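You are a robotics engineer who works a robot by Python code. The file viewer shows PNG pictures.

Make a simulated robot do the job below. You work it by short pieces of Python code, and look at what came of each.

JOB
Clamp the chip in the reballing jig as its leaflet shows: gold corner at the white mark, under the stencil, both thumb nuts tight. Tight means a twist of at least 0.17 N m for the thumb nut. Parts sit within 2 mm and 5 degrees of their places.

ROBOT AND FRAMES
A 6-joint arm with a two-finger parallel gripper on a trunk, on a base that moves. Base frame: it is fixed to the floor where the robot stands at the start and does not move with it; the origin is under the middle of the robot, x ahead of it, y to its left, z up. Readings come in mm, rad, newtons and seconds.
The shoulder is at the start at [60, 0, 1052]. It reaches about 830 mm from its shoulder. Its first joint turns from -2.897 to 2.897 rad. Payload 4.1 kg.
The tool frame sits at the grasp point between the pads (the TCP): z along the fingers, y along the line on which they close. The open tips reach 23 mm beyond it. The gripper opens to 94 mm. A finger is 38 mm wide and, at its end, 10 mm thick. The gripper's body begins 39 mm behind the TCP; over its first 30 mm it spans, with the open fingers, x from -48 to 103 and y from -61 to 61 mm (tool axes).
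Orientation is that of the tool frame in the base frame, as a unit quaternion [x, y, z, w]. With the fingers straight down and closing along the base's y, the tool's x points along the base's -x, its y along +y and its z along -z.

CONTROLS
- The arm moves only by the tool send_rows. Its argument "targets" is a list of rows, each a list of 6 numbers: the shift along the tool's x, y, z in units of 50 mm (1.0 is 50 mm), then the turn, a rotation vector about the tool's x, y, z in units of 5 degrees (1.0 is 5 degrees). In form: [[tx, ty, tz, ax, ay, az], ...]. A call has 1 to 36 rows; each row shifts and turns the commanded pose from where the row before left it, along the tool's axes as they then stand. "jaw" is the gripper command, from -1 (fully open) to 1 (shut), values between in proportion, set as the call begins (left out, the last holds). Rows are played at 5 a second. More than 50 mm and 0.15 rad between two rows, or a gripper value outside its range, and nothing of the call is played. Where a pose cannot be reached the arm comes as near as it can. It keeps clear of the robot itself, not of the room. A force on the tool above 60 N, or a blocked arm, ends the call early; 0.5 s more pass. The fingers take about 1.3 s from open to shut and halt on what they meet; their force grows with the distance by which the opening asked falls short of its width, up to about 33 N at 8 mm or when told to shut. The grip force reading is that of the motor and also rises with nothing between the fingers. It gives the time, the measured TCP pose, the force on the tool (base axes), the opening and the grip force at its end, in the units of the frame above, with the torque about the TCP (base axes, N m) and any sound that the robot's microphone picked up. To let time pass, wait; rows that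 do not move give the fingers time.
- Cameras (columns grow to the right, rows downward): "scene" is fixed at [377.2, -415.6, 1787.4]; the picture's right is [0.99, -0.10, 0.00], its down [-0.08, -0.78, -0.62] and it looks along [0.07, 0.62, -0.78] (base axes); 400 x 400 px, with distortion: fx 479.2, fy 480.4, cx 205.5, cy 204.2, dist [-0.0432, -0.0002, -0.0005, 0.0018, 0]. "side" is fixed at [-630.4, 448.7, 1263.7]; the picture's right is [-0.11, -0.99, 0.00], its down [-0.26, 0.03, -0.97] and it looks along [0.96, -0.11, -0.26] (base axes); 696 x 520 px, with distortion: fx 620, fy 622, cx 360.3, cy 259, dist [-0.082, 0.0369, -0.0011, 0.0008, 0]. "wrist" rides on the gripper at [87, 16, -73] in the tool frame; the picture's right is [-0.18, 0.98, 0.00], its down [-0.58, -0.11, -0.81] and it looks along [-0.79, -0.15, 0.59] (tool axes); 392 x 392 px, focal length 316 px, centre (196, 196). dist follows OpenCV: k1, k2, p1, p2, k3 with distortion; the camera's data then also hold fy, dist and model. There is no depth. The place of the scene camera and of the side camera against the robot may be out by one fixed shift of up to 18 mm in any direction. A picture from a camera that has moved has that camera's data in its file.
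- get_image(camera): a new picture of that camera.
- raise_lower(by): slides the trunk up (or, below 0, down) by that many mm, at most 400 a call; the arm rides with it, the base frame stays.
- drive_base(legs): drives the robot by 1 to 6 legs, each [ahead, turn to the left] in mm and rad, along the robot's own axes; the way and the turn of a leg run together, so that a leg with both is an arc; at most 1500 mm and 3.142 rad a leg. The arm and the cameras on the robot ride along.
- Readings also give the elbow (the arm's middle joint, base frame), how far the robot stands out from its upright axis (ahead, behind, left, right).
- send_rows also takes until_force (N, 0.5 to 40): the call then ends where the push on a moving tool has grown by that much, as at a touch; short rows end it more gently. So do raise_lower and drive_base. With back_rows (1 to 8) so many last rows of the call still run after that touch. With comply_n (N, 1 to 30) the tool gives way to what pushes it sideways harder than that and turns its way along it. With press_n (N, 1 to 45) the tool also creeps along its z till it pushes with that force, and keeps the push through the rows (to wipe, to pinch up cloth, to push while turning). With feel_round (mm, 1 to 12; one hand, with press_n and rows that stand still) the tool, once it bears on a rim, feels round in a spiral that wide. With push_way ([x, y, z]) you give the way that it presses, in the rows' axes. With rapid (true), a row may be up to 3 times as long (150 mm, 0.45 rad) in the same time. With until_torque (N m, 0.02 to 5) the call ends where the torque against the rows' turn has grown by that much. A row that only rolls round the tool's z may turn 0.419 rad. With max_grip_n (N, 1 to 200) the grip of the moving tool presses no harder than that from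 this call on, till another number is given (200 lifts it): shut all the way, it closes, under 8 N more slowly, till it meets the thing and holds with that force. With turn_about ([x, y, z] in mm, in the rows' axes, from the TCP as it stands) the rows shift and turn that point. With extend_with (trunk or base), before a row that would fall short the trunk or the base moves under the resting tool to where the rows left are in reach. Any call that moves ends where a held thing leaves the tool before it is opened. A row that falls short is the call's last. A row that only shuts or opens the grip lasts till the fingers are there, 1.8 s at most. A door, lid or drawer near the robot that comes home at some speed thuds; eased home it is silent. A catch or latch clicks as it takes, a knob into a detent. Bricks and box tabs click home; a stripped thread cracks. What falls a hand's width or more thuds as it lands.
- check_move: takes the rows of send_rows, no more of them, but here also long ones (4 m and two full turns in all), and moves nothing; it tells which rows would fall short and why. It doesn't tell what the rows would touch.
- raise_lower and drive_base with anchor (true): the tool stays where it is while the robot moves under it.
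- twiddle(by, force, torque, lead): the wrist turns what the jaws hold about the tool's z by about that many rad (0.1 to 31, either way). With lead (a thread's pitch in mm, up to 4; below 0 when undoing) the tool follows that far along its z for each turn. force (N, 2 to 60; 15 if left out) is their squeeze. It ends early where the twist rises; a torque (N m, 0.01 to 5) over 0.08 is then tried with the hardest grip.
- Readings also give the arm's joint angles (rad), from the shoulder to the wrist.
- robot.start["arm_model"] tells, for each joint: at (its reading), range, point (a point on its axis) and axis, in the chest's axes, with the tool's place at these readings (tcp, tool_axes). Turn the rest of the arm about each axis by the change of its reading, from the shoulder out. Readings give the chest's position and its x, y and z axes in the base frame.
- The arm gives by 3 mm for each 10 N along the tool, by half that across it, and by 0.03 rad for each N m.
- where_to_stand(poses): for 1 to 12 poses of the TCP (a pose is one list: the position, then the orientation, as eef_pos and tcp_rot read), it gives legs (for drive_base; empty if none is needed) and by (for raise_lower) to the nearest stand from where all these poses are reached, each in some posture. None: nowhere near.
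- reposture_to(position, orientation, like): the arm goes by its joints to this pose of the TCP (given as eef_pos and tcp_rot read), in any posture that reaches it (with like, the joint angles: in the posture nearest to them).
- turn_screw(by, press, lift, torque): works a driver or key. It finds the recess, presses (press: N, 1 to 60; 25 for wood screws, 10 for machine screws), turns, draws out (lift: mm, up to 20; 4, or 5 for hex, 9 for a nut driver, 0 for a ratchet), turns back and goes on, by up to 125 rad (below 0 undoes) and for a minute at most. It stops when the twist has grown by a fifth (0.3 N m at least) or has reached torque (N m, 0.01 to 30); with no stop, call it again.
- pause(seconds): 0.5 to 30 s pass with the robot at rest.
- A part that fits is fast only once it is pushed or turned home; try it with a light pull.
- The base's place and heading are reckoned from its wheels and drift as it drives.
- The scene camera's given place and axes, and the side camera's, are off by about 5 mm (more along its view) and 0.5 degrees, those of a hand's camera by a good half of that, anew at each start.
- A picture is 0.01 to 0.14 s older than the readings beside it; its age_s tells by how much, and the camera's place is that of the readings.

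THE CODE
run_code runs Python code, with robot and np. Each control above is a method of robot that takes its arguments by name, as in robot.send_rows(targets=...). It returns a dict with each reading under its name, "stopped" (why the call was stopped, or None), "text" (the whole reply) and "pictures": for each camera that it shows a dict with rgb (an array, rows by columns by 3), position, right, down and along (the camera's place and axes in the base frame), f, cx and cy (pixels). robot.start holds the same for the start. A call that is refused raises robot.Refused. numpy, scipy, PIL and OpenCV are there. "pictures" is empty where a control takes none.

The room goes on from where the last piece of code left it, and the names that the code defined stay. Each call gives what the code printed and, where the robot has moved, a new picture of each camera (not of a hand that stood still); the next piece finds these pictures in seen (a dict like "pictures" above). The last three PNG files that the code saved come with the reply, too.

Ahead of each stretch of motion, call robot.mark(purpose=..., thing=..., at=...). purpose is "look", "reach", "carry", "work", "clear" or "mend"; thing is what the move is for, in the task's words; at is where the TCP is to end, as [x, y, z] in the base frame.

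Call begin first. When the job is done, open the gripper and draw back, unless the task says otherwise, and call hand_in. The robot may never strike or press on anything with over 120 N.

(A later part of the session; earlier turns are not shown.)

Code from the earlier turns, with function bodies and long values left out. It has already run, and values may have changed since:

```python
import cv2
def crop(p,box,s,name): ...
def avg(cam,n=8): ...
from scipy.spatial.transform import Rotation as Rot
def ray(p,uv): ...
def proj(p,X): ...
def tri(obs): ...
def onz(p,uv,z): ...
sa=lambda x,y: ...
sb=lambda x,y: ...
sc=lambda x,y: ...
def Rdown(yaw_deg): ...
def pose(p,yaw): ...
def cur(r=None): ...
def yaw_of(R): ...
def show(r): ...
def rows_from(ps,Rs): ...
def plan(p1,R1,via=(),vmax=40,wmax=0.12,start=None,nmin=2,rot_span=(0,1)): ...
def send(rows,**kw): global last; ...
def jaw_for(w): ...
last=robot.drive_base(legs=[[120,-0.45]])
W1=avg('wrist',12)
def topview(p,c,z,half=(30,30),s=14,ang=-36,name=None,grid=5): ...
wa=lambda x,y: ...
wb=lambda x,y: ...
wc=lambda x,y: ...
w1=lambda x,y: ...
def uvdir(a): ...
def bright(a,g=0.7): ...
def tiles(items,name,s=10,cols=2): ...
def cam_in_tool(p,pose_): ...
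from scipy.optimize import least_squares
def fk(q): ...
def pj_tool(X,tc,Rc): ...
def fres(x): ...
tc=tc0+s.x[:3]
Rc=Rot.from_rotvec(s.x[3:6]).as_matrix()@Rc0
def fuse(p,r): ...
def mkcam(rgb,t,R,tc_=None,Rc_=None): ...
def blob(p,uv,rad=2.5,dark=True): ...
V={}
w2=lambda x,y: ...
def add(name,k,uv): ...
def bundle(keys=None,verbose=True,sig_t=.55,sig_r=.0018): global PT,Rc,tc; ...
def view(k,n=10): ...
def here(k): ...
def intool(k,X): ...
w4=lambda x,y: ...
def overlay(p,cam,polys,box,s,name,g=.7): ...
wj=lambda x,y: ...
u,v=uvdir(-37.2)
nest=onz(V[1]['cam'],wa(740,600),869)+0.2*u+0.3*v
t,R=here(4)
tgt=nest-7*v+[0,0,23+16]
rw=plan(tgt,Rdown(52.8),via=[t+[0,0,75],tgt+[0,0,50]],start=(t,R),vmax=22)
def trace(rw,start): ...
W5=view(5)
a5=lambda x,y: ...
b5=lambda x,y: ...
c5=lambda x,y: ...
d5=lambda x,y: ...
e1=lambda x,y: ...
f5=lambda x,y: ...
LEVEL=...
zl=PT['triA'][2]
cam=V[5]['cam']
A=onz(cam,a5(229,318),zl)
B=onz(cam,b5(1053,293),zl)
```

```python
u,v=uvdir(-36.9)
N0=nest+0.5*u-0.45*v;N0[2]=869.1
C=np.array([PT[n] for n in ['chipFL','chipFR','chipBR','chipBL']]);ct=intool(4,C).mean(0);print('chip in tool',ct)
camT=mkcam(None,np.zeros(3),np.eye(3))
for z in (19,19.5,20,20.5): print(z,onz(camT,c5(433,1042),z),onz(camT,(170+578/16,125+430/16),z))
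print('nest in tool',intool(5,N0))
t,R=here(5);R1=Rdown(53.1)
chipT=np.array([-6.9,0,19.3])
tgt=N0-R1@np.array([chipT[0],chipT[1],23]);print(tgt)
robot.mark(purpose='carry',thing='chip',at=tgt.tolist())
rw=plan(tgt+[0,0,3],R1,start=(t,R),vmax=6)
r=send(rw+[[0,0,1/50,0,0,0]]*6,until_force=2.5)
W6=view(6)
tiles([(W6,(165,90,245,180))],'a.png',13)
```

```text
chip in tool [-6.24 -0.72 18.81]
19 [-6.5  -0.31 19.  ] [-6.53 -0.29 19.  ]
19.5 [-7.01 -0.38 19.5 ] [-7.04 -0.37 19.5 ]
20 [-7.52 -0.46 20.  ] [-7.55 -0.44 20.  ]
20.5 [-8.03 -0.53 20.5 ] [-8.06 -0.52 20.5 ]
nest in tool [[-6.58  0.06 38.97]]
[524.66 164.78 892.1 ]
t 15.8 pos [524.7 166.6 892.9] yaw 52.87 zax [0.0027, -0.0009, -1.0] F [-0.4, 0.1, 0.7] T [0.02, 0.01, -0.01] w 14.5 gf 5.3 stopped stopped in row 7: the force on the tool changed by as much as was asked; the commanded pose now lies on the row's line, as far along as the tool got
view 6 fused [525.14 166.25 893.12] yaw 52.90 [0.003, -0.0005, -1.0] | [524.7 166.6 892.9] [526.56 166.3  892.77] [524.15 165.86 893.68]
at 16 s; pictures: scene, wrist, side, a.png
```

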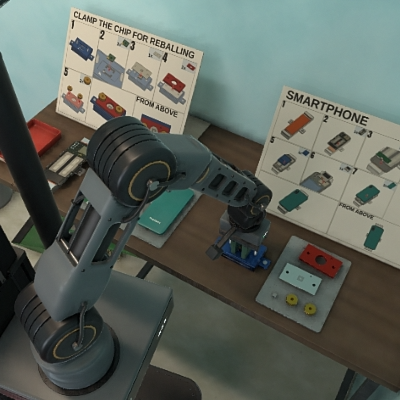

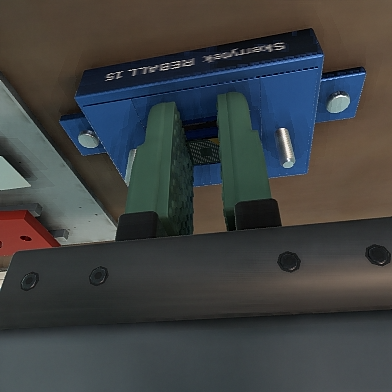

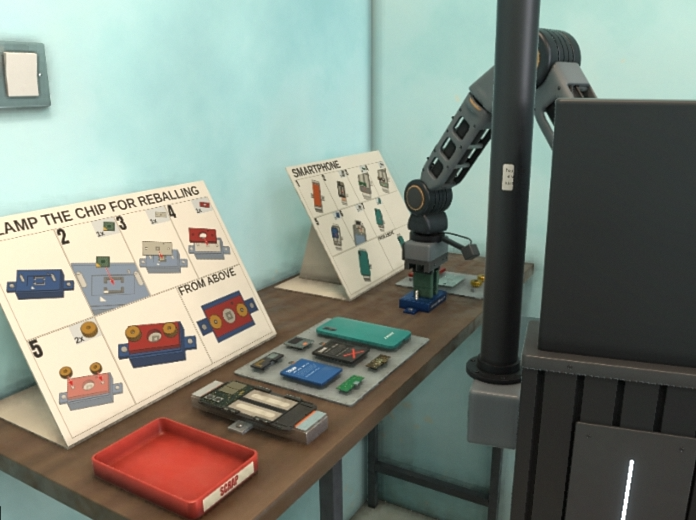

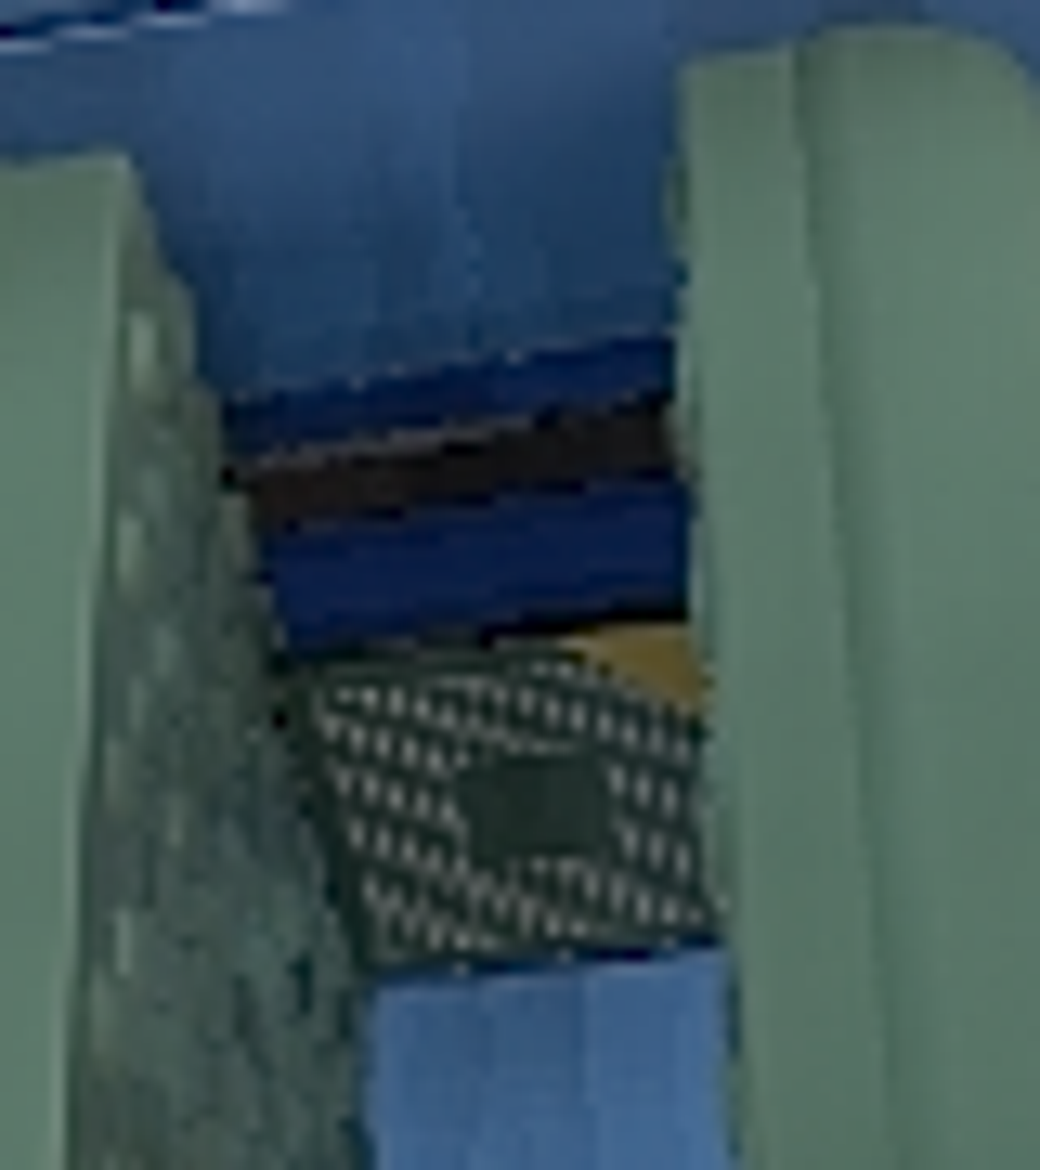

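```python
print(last['text'])
def pnp(k,obs):
    t0,R0=V[k]['t'],V[k]['R']
    def res(x):
        R=Rot.from_rotvec(x[3:]).as_matrix()@R0;t=t0+x[:3]
        return np.r_[np.concatenate([(pj_tool(R.T@(np.array(X)-t),tc,Rc)[0]-uv)/.3 for X,uv in obs]),x[:3]/1.0,x[3:]/.003]
    s=least_squares(res,np.zeros(6),loss='soft_l1',f_scale=2);x=s.x
    V[k]['ft']=t0+x[:3];V[k]['fR']=Rot.from_rotvec(x[3:]).as_matrix()@R0;V[k]['cam']=mkcam(V[k]['p']['rgb'],V[k]['ft'],V[k]['fR'])
    print('pnp',k,V[k]['ft'],'yaw %.2f'%yaw_of(V[k]['fR']),np.round(V[k]['fR'][:,2],4).tolist(),'res px',s.fun[:-6]*.3)
tiles([(W6,(50,60,150,160)),(W6,(270,20,370,120))],'a.png',7)
tiles([(W6,(0,150,100,260)),(W6,(255,110,355,190))],'b.png',7)
```

```text
time: 15.8
eef_pos: [524.7, 166.6, 892.9]
tcp_rot: [-0.445, 0.895, -0.001, 0.001]
wrist_force: [-0.4, 0.1, 0.7]
ft_torque: [0.02, 0.01, -0.01]
width: 14.5
finger_force: 5.3
joint angles: [-0.995, 0.483, 0.0, 1.988, -0.003, 0.668, -0.37]
elbow: [321.3, 40.4, 1312.3]
joints allow a turn about the tool's z of: [3.316, -2.618]
trunk travel left (down, up): [-482.0, 108.0]
robot x, y, heading: [118.6, -27.1, -0.443]
stands out: [341.0, 261.0, 405.0, 268.0]
chest position: [116.1, -25.7, 1052.4]
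chest axes: [[0.9034, -0.4289, 0.0], [0.4289, 0.9034, -0.0001], [0.0, 0.0001, 1.0]]
stopped in row 7: the force on the tool changed by as much as was asked; the commanded pose now lies on the row's line, as far along as the tool got
at 16 s; pictures: a.png, b.png
```

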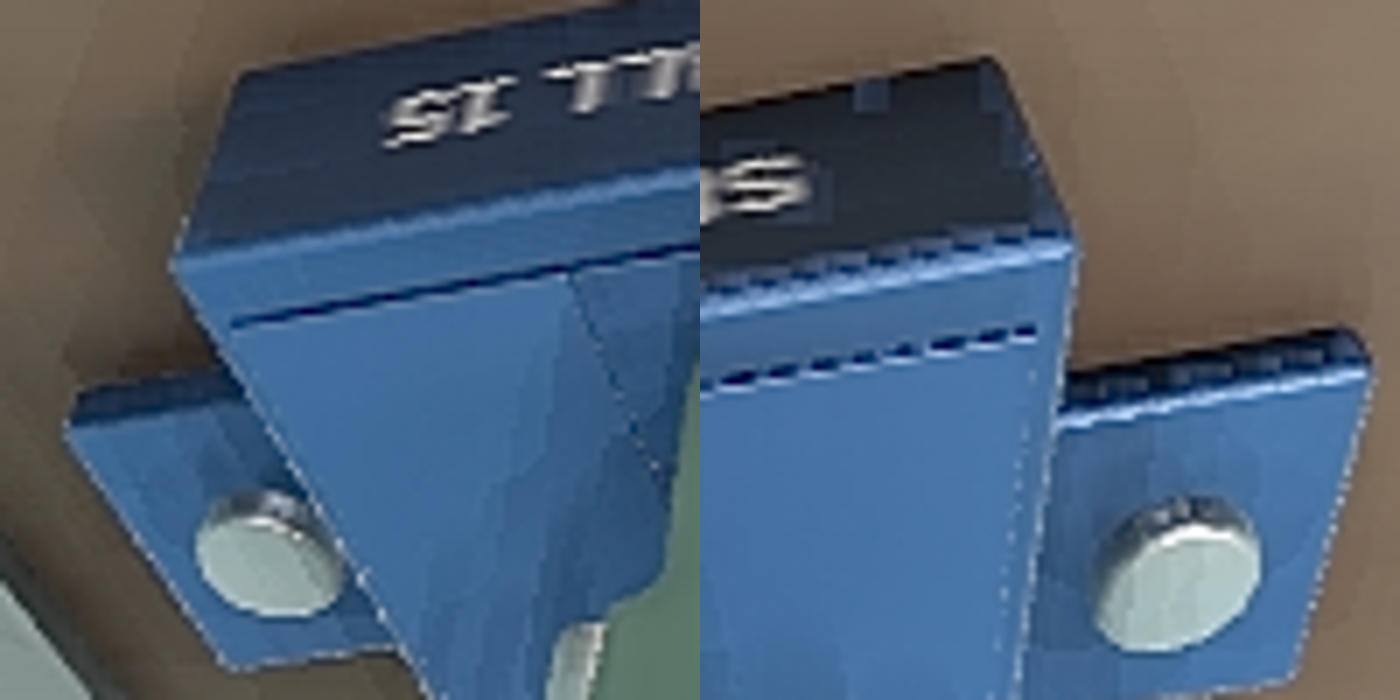

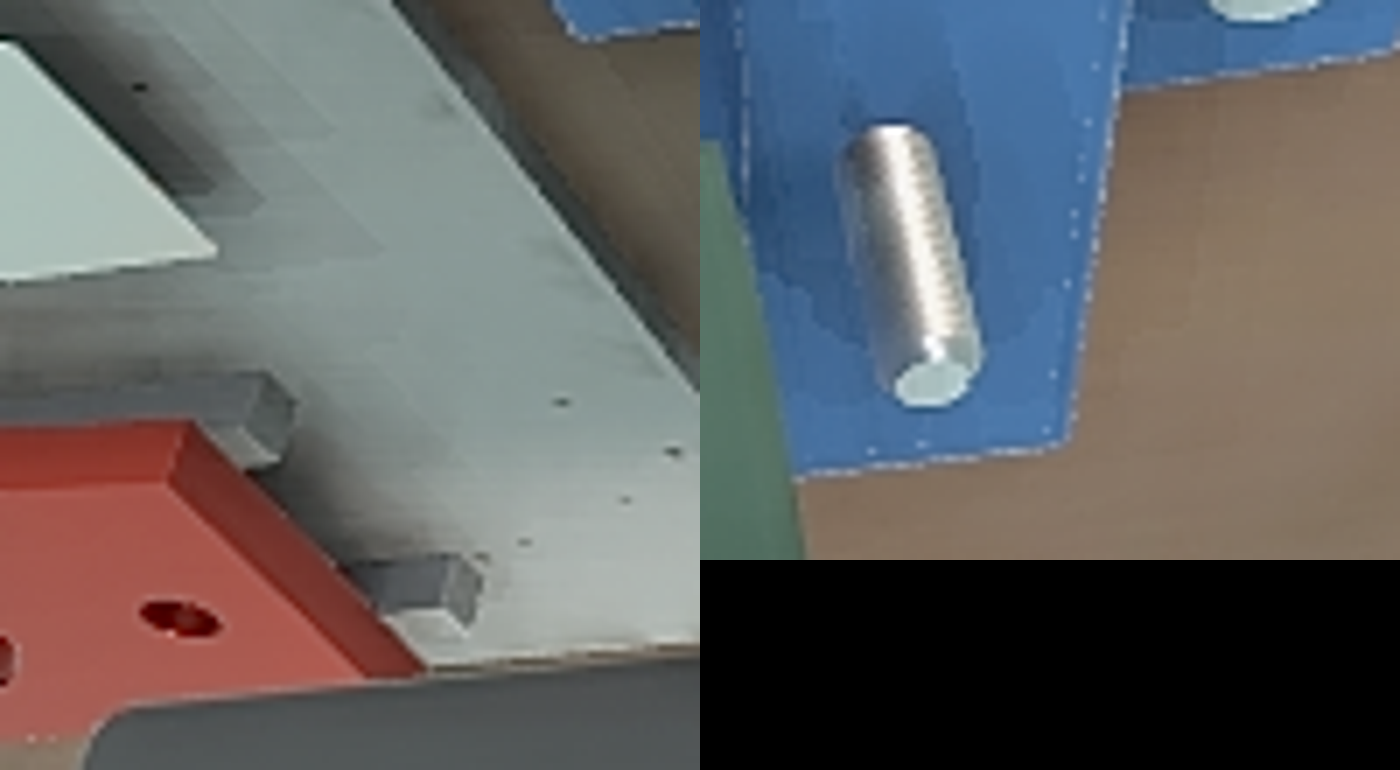

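```python
a6=lambda x,y:(50+x/7,60+y/7);b6=lambda x,y:(270+(x-700)/7,20+y/7);c6=lambda x,y:(x/7,150+y/7);d6=lambda x,y:(255+(x-700)/7,110+y/7)
add('landFR',6,a6(231,329));add('screwR',6,a6(268,564));add('tabR',6,a6(228,671));add('jigFRbot',6,a6(243,74))
add('jigFLbot',6,b6(992,57));add('landFL',6,b6(1037,337));add('landFL',5,b5(1053,293))
add('screwL',6,b6(1177,590));add('screwL',5,b5(1196,560))
add('stenBL',6,c6(221,252));add('redFL',6,c6(168,483));add('redHL',6,c6(180,619))
add('m12',6,blob(W6,c6(561,402),2));add('m13',6,blob(W6,c6(626,499),2));add('m14',6,blob(W6,c6(140,87),2));add('m14',5,blob(W5,d5(207,134),2))
add('studLtop',6,d6(931,382));add('studLtop',5,f5(1098,596))
add('jigBL',6,d6(1070,445));add('jigBL',5,f5(1217,682))
add('seamR',6,a6(567,276));add('seamR',5,a5(541,264));add('seamR',2,wj(655,362))
LEVEL[4]=['landFR','triA','triB','triC','landFL','seamR'];LEVEL+=[['screwR','screwL'],['studRtop','studLtop'],['jigBL','jigBR']]
bundle(verbose=False)
for n in ['landFR','landFL','seamR','nestFRo','nestFRi','nestBRo','studLtop','studRtop','screwL','screwR','triA']: print(n,PT[n],intool(6,PT[n]))
d=PT['landFR']-PT['landFL'];ang=np.degrees(np.arctan2(d[1],d[0]));u,v=uvdir(ang);print(ang,np.linalg.norm(d))
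N1=(PT['landFR']+PT['landFL'])/2+28*v;print('nest from land',N1,intool(6,N1),'from screws',intool(6,(PT['screwL']+PT['screwR'])/2),'N0',intool(6,N0))
C=np.array([PT[n] for n in ['chipFL','chipFR','chipBR','chipBL']]);ct=intool(4,C).mean(0);print('chip in tool',ct,np.linalg.norm(C-np.roll(C,1,0),axis=1))
topview(V[6]['cam'],N1,PT['nestFRo'][2],(48,34),13,ang=ang,name='a.png')
topview(V[5]['cam'],N1,PT['nestFRo'][2],(18,18),26,ang=ang,name='b.png',grid=2)
```

```text
view 1 [527.98  73.16 987.06] d [-0.16  0.4  -0.63] yaw 53.99 [-0.0044, -0.003, -1.0]
view 2 [575.89  49.4  920.16] d [ 0.4  -0.58  0.08] yaw 52.83 [0.0015, 0.0056, -1.0]
view 3 [577.41  44.91 887.11] d [-0.28 -0.31 -0.11] yaw 53.84 [0.0005, -0.0032, -1.0]
view 4 [575.8   45.88 880.66] d [0.04 0.16 0.17] yaw 53.74 [-0.0017, -0.0012, -1.0]
view 5 [524.88 165.28 907.92] d [0.3  0.7  0.13] yaw 52.86 [0.0033, -0.0001, -1.0]
view 6 [524.86 165.94 893.4 ] d [-0.28 -0.31  0.28] yaw 52.85 [0.0027, -0.0002, -1.0]
tc [ 90.92  14.09 -76.34] rot [0.0027, -0.0038, 0.0029] [18.43 22.73  0.97]
landFR [547.37 122.08 869.04] [[ 21.4  -44.38  24.42]]
landFL [476.79 174.91 869.08] [[21.92 43.78 24.19]]
seamR [531.61 134.03 869.1 ] [[ 21.4  -24.6   24.32]]
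nestFRo [531.09 155.84 869.09] [[  4.33 -11.01  24.33]]
nestFRi [530.27 158.8  869.1 ] [[ 2.46 -8.57 24.31]]
nestBRo [543.93 172.99 869.08] [[-17.1  -10.89  24.36]]
studLtop [503.43 190.47 886.86] [[-6.6  31.9   6.48]]
studRtop [554.25 150.86 886.86] [[ -5.72 -32.52   6.62]]
screwL [482.29 205.65 856.87] [[-5.89 57.99 36.4 ]]
screwR [575.31 135.51 856.87] [[ -6.16 -58.51  36.67]]
triA [503.32 161.97 869.07] [[16.21 14.83 24.27]]
-36.81416728863511 88.16518255923664
nest from land [528.86 170.91 869.06] [[-6.34 -0.14 24.35]] from screws [[-6.02 -0.26 36.53]] N0 [[-5.82 -0.46 24.31]]
chip in tool [-6.5  -0.76 19.06] [14.54 14.93 14.85 14.85]
at 16 s; pictures: a.png, b.png
```

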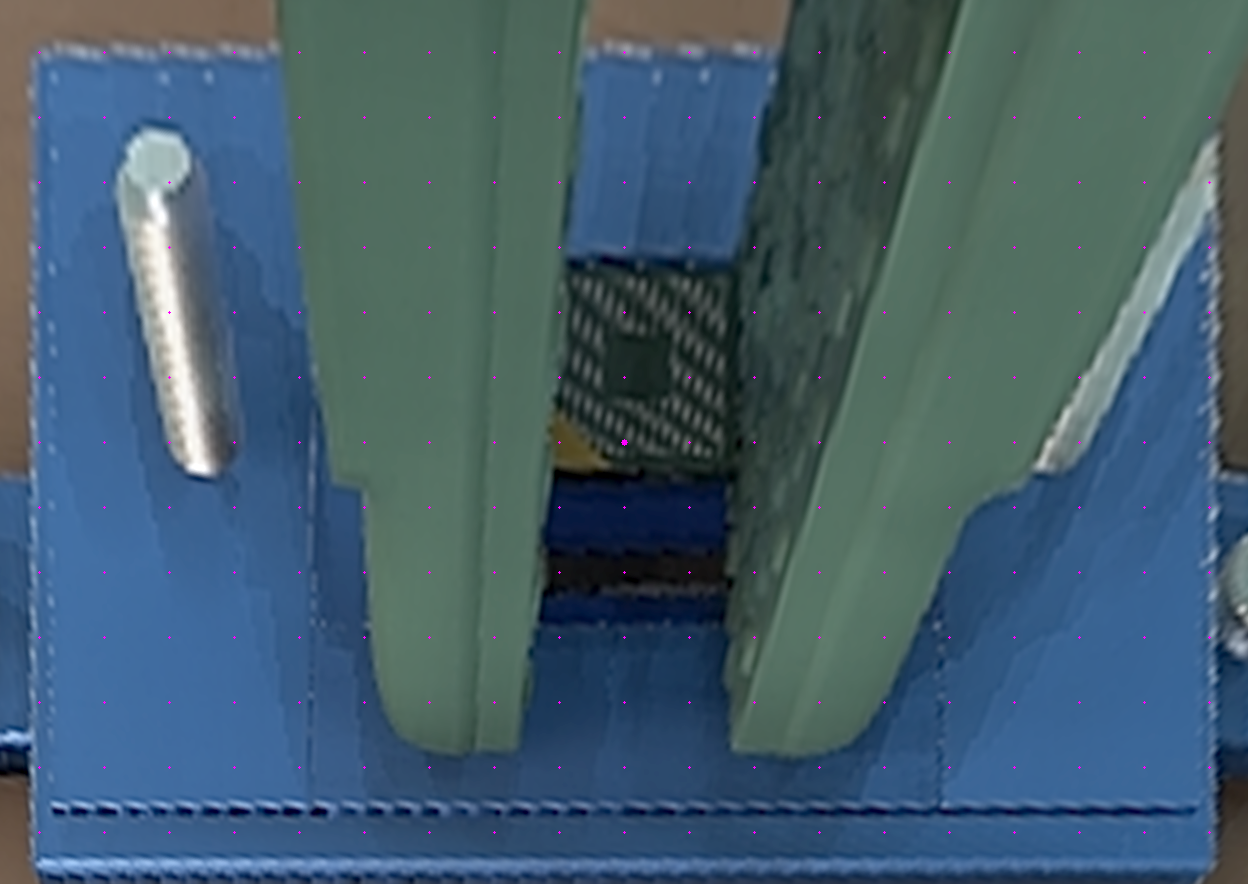

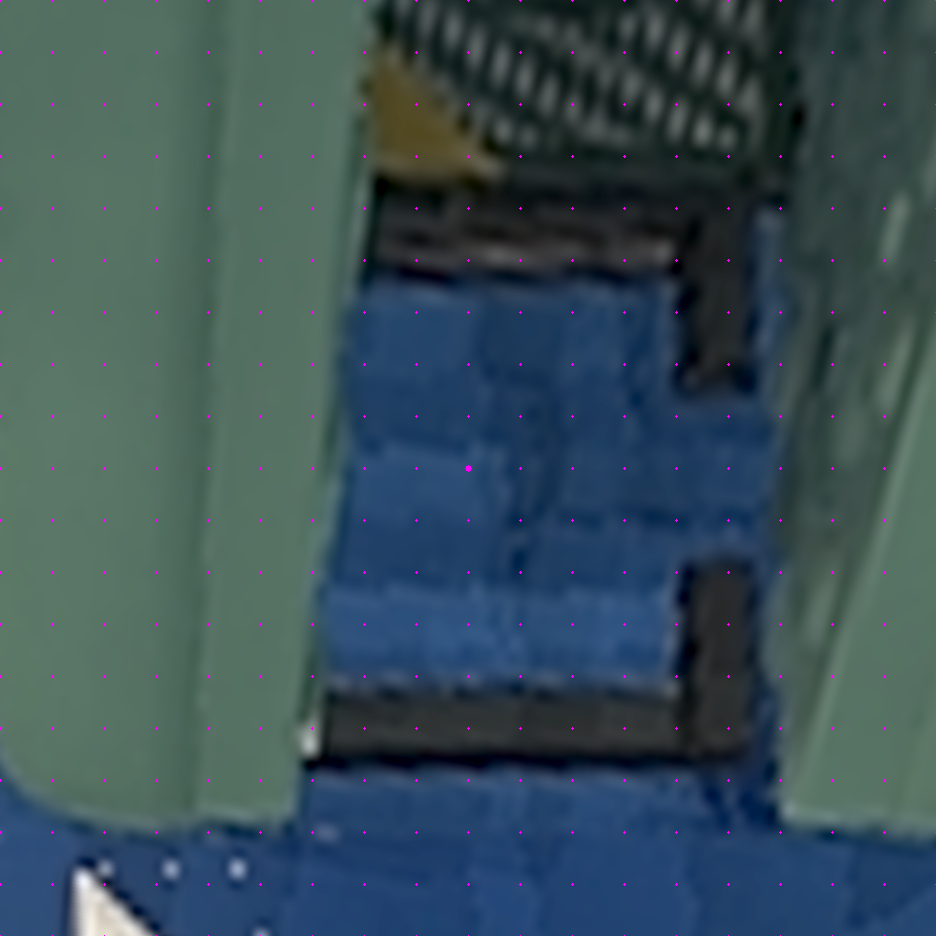

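```python
robot.mark(purpose='clear',thing='chip',at=V[6]['ft'].tolist())
r=send([[0]*6]*3,jaw=jaw_for(19))
print(r['text'][-200:])
W7=view(7)
tiles([(W7,(165,90,245,180))],'a.png',13)
```

```text
t 16.8 pos [524.7 166.6 892.9] yaw 52.87 zax [0.0027, -0.0009, -1.0] F [0.7, 0.9, 0.7] T [-0.04, -0.01, 0.04] w 18.5 gf 0.0 stopped None
, y, heading: [118.6, -27.1, -0.443]
stands out: [341.0, 261.0, 405.0, 268.0]
chest position: [116.1, -25.7, 1052.4]
chest axes: [[0.9033, -0.4289, 0.0], [0.4289, 0.9033, -0.0001], [0.0, 0.0001, 1.0]]
view 7 fused [525.07 166.16 892.85] yaw 52.86 [0.0024, -0.001, -1.0] | [524.7 166.6 892.9] [526.65 166.23 892.8 ] [523.85 165.66 892.85]
at 17 s; pictures: scene, wrist, side, a.png
```

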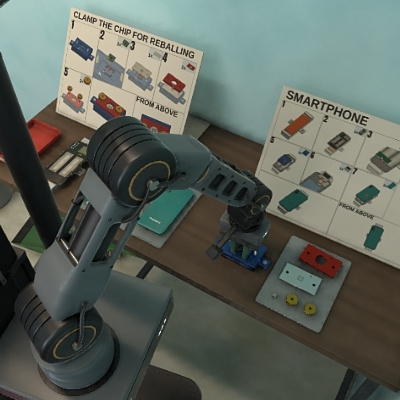

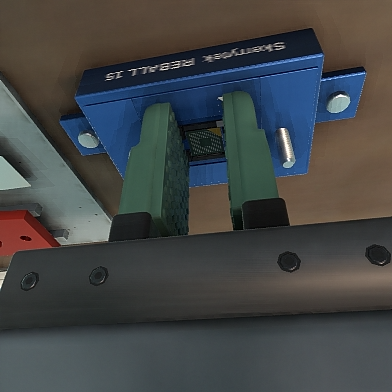

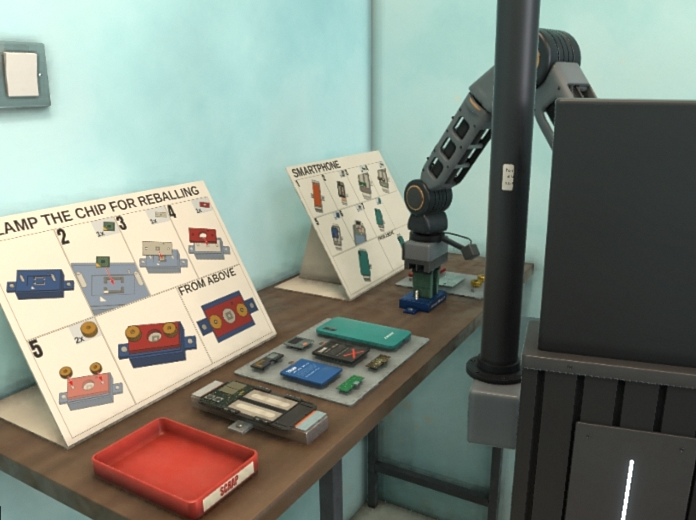

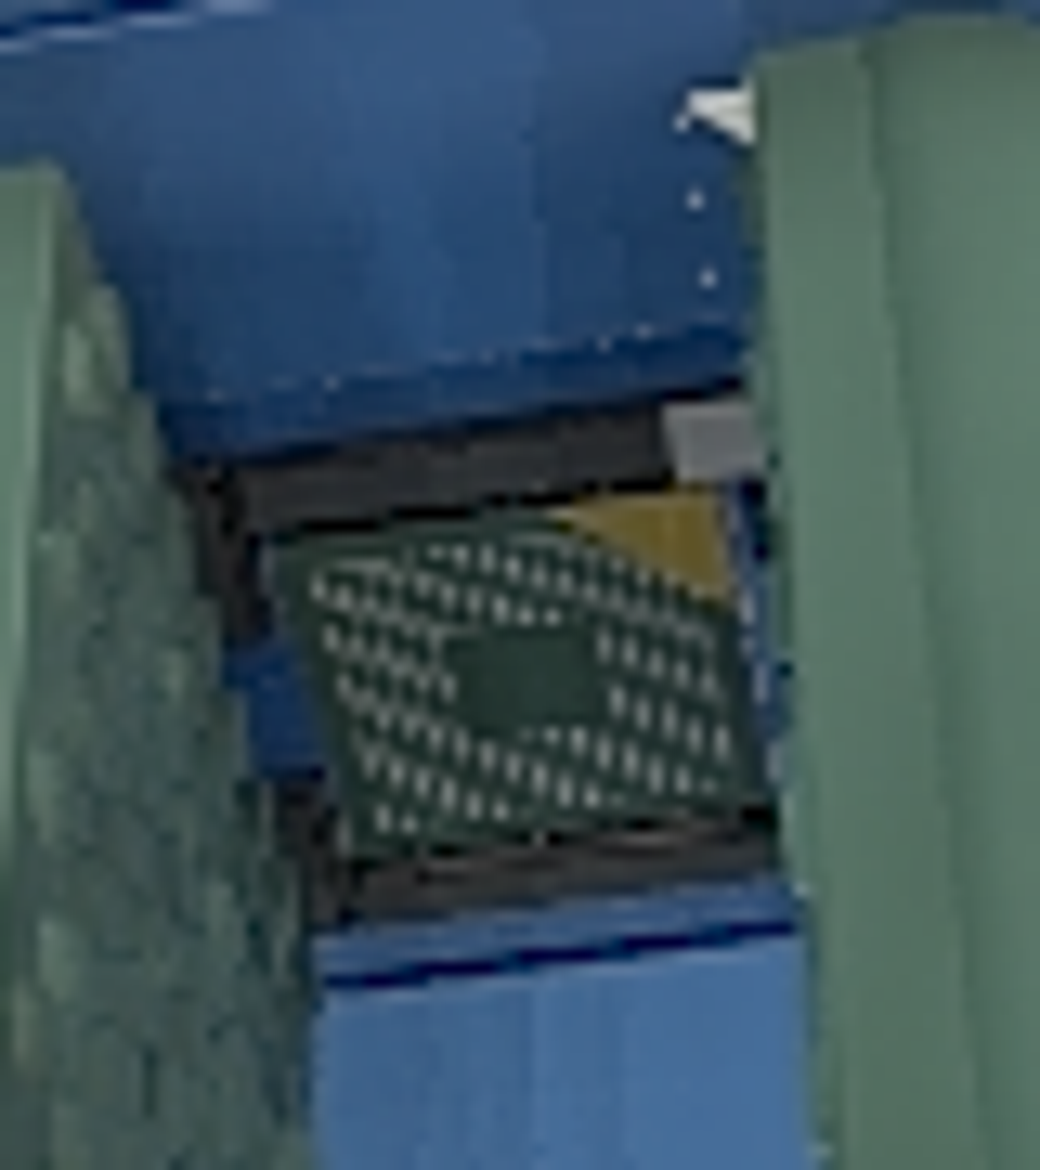

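```python
V[7]['ft'],V[7]['fR']=here(6);V[7]['cam']=mkcam(W7['rgb'],*here(6))
topview(V[7]['cam'],N1,869.1,(16,16),30,ang=ang,name='a.png',grid=2)
S1=(PT['stenFL']+PT['stenFR'])/2;d=PT['stenFR']-PT['stenFL'];sang=np.degrees(np.arctan2(d[1],d[0]));su,sv=uvdir(sang)
print(np.linalg.norm(d),sang,(PT['stenBL']-PT['stenFL'])@sv,(PT['stenBL']-PT['stenFL'])@su,(PT['stenHL']-PT['stenFL'])@sv,(PT['stenHL']-PT['stenFL'])@su)
SC=S1+23*sv;print('stencil',SC, 'mat',PT['m1'][2])
topview(V[1]['cam'],SC,SC[2],(55,75),8,ang=sang,name='b.png')
d=PT['redBL']-PT['redFL'];rang=np.degrees(np.arctan2(d[1],d[0]))-90;ru,rv=uvdir(rang);print('red',rang,np.linalg.norm(d),(PT['redHL']-PT['redFL'])@ru,(PT['redHL']-PT['redFL'])@rv,PT['redHL'])
for n in ['redFL','redBL','nut1','nut2']: print(n,(PT[n]-SC)@su,(PT[n]-SC)@sv,PT[n][2])
```

```text
84.55652280240706 -36.66970619234079 46.21261726664697 0.5965050866851852 23.21916250712486 10.117405004076154
stencil [645.27  83.55 860.62] mat 854.0093874063805
red -42.80737580535559 47.81319886133085 12.457724885166652 24.226166441159602 [675.06 142.8  868.75]
redFL -26.459977132272513 42.560048622583814 868.8166545761381
redBL -21.347900192155368 90.09913528887695 868.7542554883075
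nut1 4.458990256644376 -59.92145618522137 866.9702418792385
nut2 47.029719875010024 -60.498858777471064 866.9698704924315
at 17 s; pictures: a.png, b.png
```

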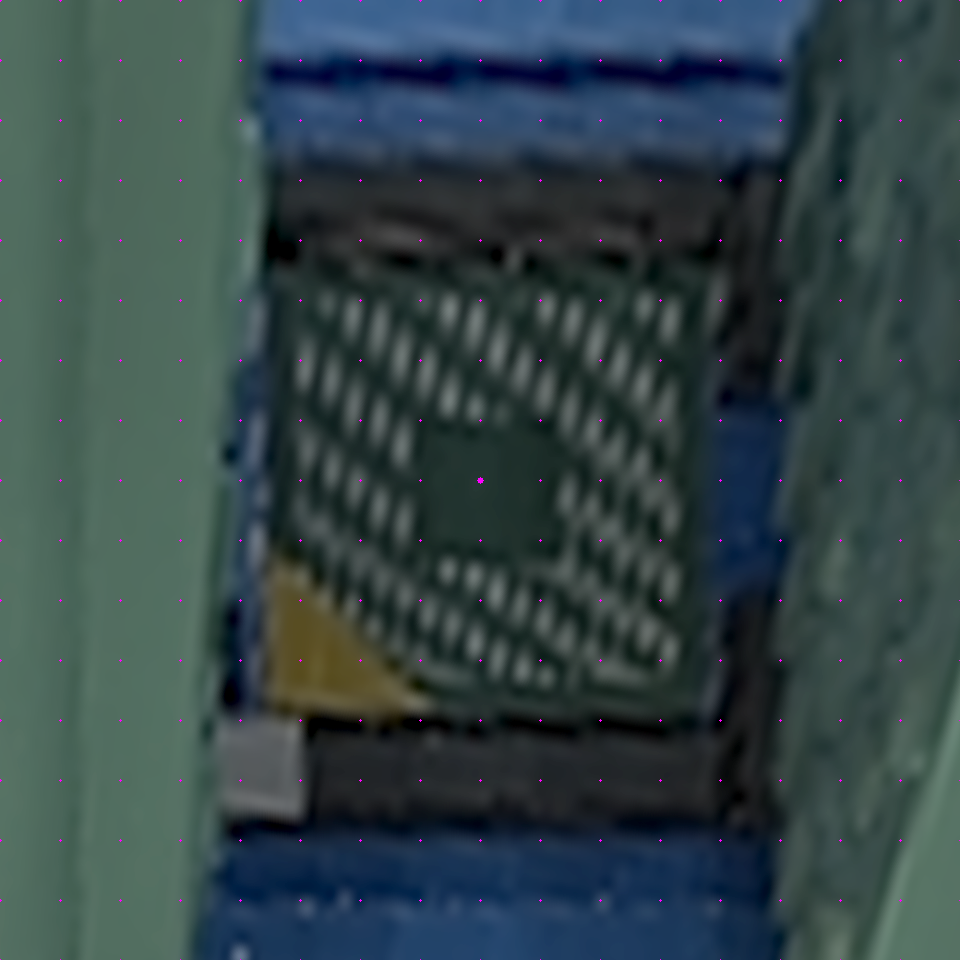

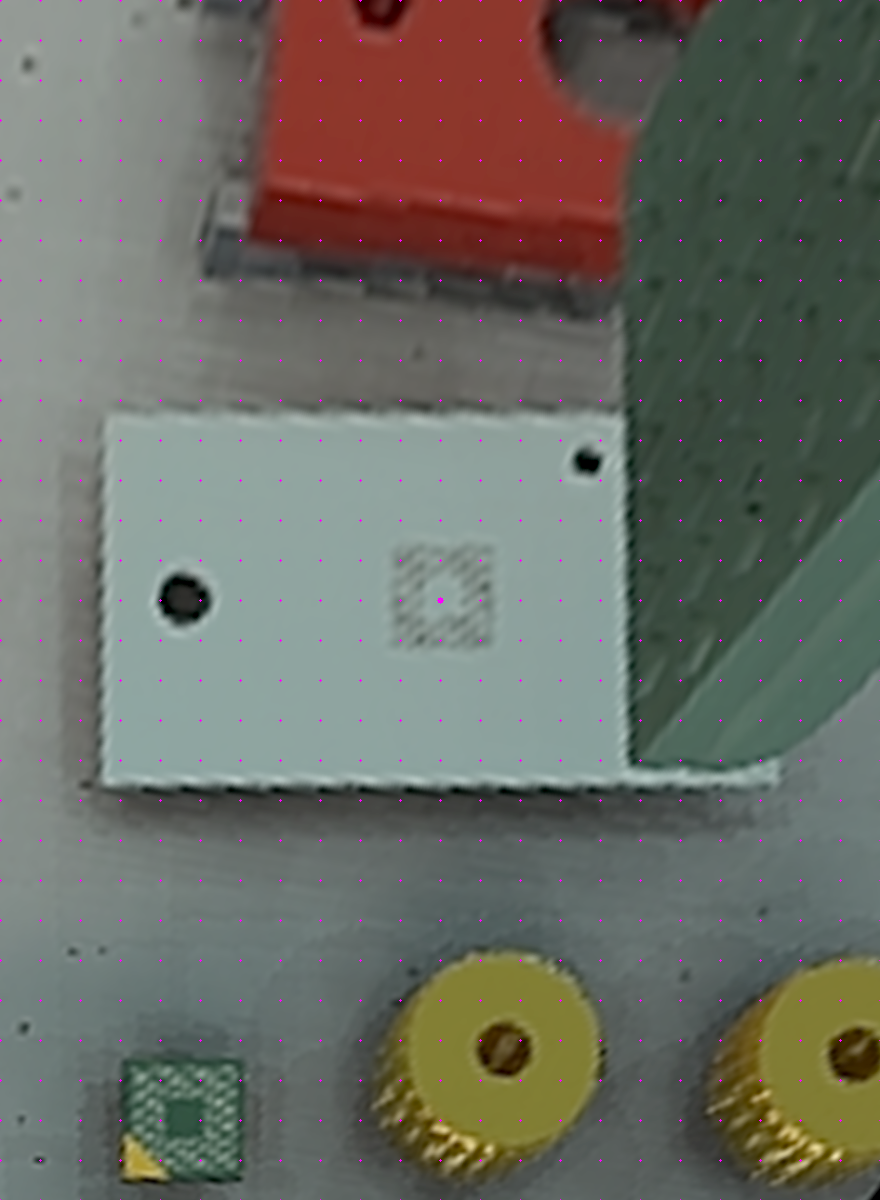

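```python
t,R=here(7)
robot.mark(purpose='clear',thing='chip',at=(t+[0,0,27]).tolist())
r=send([[0,0,-10/50,0,0,0],[0,0,-17/50,0,0,0]])
t=t-27*R[:,2]
tgt=SC+[0,0,23+16]-2*su
robot.mark(purpose='reach',thing='stencil',at=tgt.tolist())
rw=plan(tgt,Rdown(sang),via=[t+[0,0,25],tgt+[0,0,45]],start=(t,R),vmax=25,wmax=.14);print(tgt,len(rw));print(trace(rw,(t,R))[0][:,2])
print(robot.check_move(targets=rw)['text'])
r=send(rw+[[0]*6],jaw=jaw_for(51.5))
W8=view(8)
tiles([(W8,(0,0,392,260))],'a.png',3)
```

```text
t 17.7 pos [525.6 164.9 918.9] yaw 52.87 zax [0.0027, -0.0009, -1.0] F [0.5, -0.8, 0.3] T [-0.02, 0.01, -0.02] w 18.5 gf 0.0 stopped None
[643.66  84.75 899.62] 15
[920.4  925.13 929.55 932.82 935.09 936.44 936.89 936.43 935.03 932.64 929.16 924.51 918.61 911.68 904.77 899.62]
every row is in reach
t 21.0 pos [644.6  84.6 900. ] yaw -36.47 zax [-0.0063, -0.0, -1.0] F [-0.3, -0.5, 0.5] T [0.01, -0.04, -0.01] w 51.4 gf 0.0 stopped None
view 8 fused [644.96  84.31 899.99] yaw -36.49 [-0.0054, 0.001, -1.0] | [644.6  84.6 900. ] [645.84  85.07 900.31] [644.45  83.26 899.66]
at 21 s; pictures: scene, wrist, side, a.png
```

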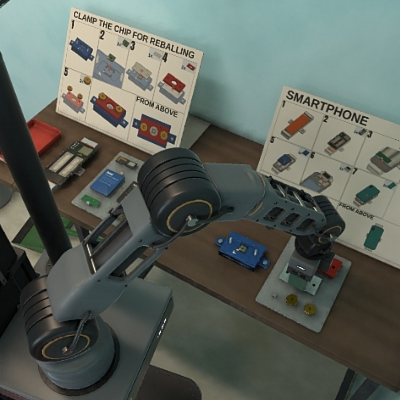

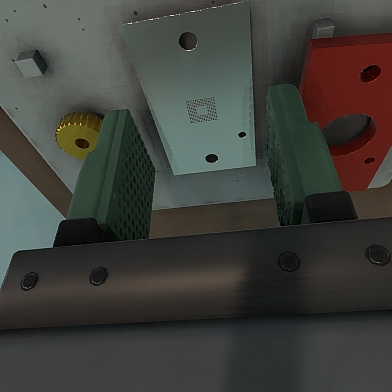

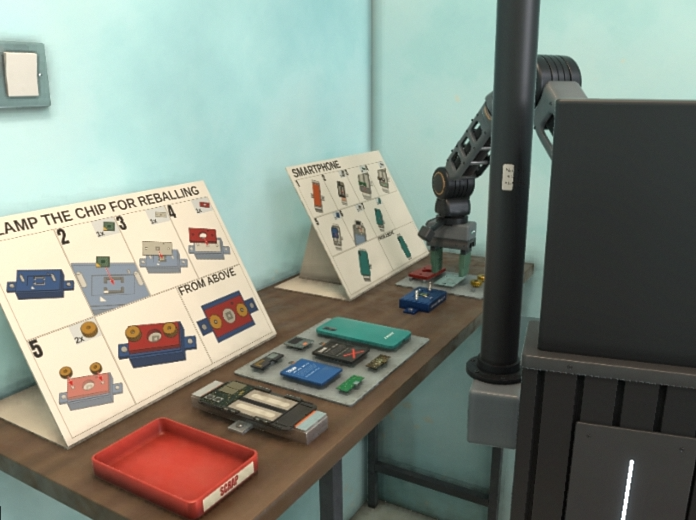

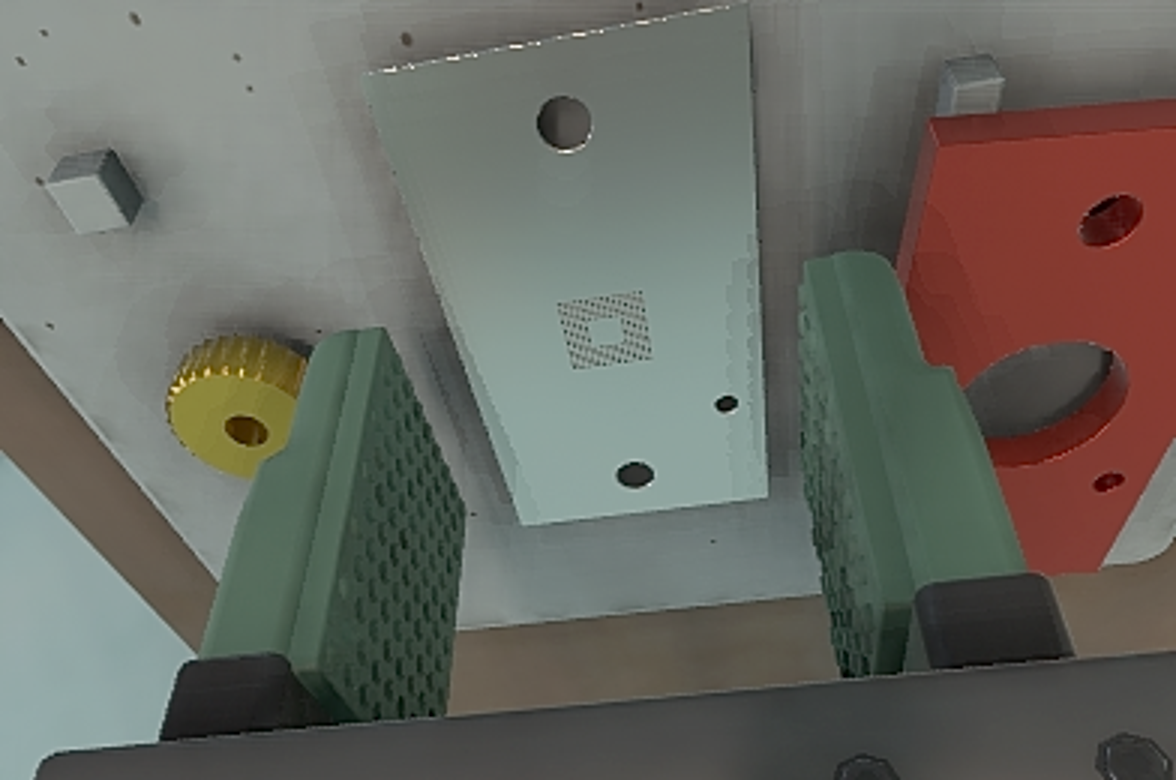

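```python
g=lambda x,y:(x/3,y/3)
def ellipse(p,uv,rad,n=48,dark=True,minr=.45):
    G=cv2.GaussianBlur(p['rgb'].astype(np.float32),(0,0),.5);c=np.array(uv,float)
    rad=np.array(rad,float)*np.ones(2)
    for it in range(2):
        E=[]
        for a in np.linspace(0,2*np.pi,n,endpoint=False):
            d=np.array([np.cos(a),np.sin(a)])*rad;s=np.linspace(minr,1.5,60);q=c+s[:,None]*d-.5
            val=cv2.remap(G,q[:,0].astype(np.float32)[None],q[:,1].astype(np.float32)[None],cv2.INTER_CUBIC)[0].mean(1)
            gr=np.gradient(val)*(1 if dark else -1);i=np.argmax(gr[2:-2])+2;E.append(q[i]+.5)
        E=np.array(E,np.float32);e=cv2.fitEllipse(E);c=np.array(e[0])
    return c,e[1]
for n,uv in [('m2',g(40,181)),('m3',g(135,18)),('m6',g(406,39)),('m4',None)]:
    if uv: print(n,blob(W8,uv,2.5),proj(V[8]['cam'],PT[n]))
for n in PT:
    q=proj(V[8]['cam'],PT[n])[0]
    if 0<q[0]<392 and 0<q[1]<230: print(n,q*3)
tiles([(W8,(115,0,260,70)),(W8,(150,120,295,190))],'a.png',8,cols=1)
tiles([(W8,(292,10,392,200))],'b.png',6)
```

```text
m2 [13.28 60.49] [[13.9  62.05]]
m3 [45.06  6.29] [[ 7.48 22.57]]
m6 [135.58  13.31] [[135.64  15.33]]
m1 [ 52.07 328.74]
m2 [ 41.69 186.14]
m3 [22.45 67.71]
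m4 [46.25 39.84]
m6 [406.91  45.99]
m8 [418.36 488.11]
m9 [474.76 516.42]
stenHL [568.94 126.02]
nut2 [345.79 588.86]
nut1 [246.91 433.97]
stenFL [361.99  78.45]
stenFR [527.44 526.97]
chipFL [  3.58 171.14]
chipFR [ 74.04 269.58]
chipBR [170.26 253.22]
chipBL [106.21 152.25]
m11 [249.46  94.31]
stenBL [751.86   7.79]
redFL [931.14 144.88]
redHL [1105.95  226.31]
m14 [641.91  13.02]
at 21 s; pictures: a.png, b.png
```

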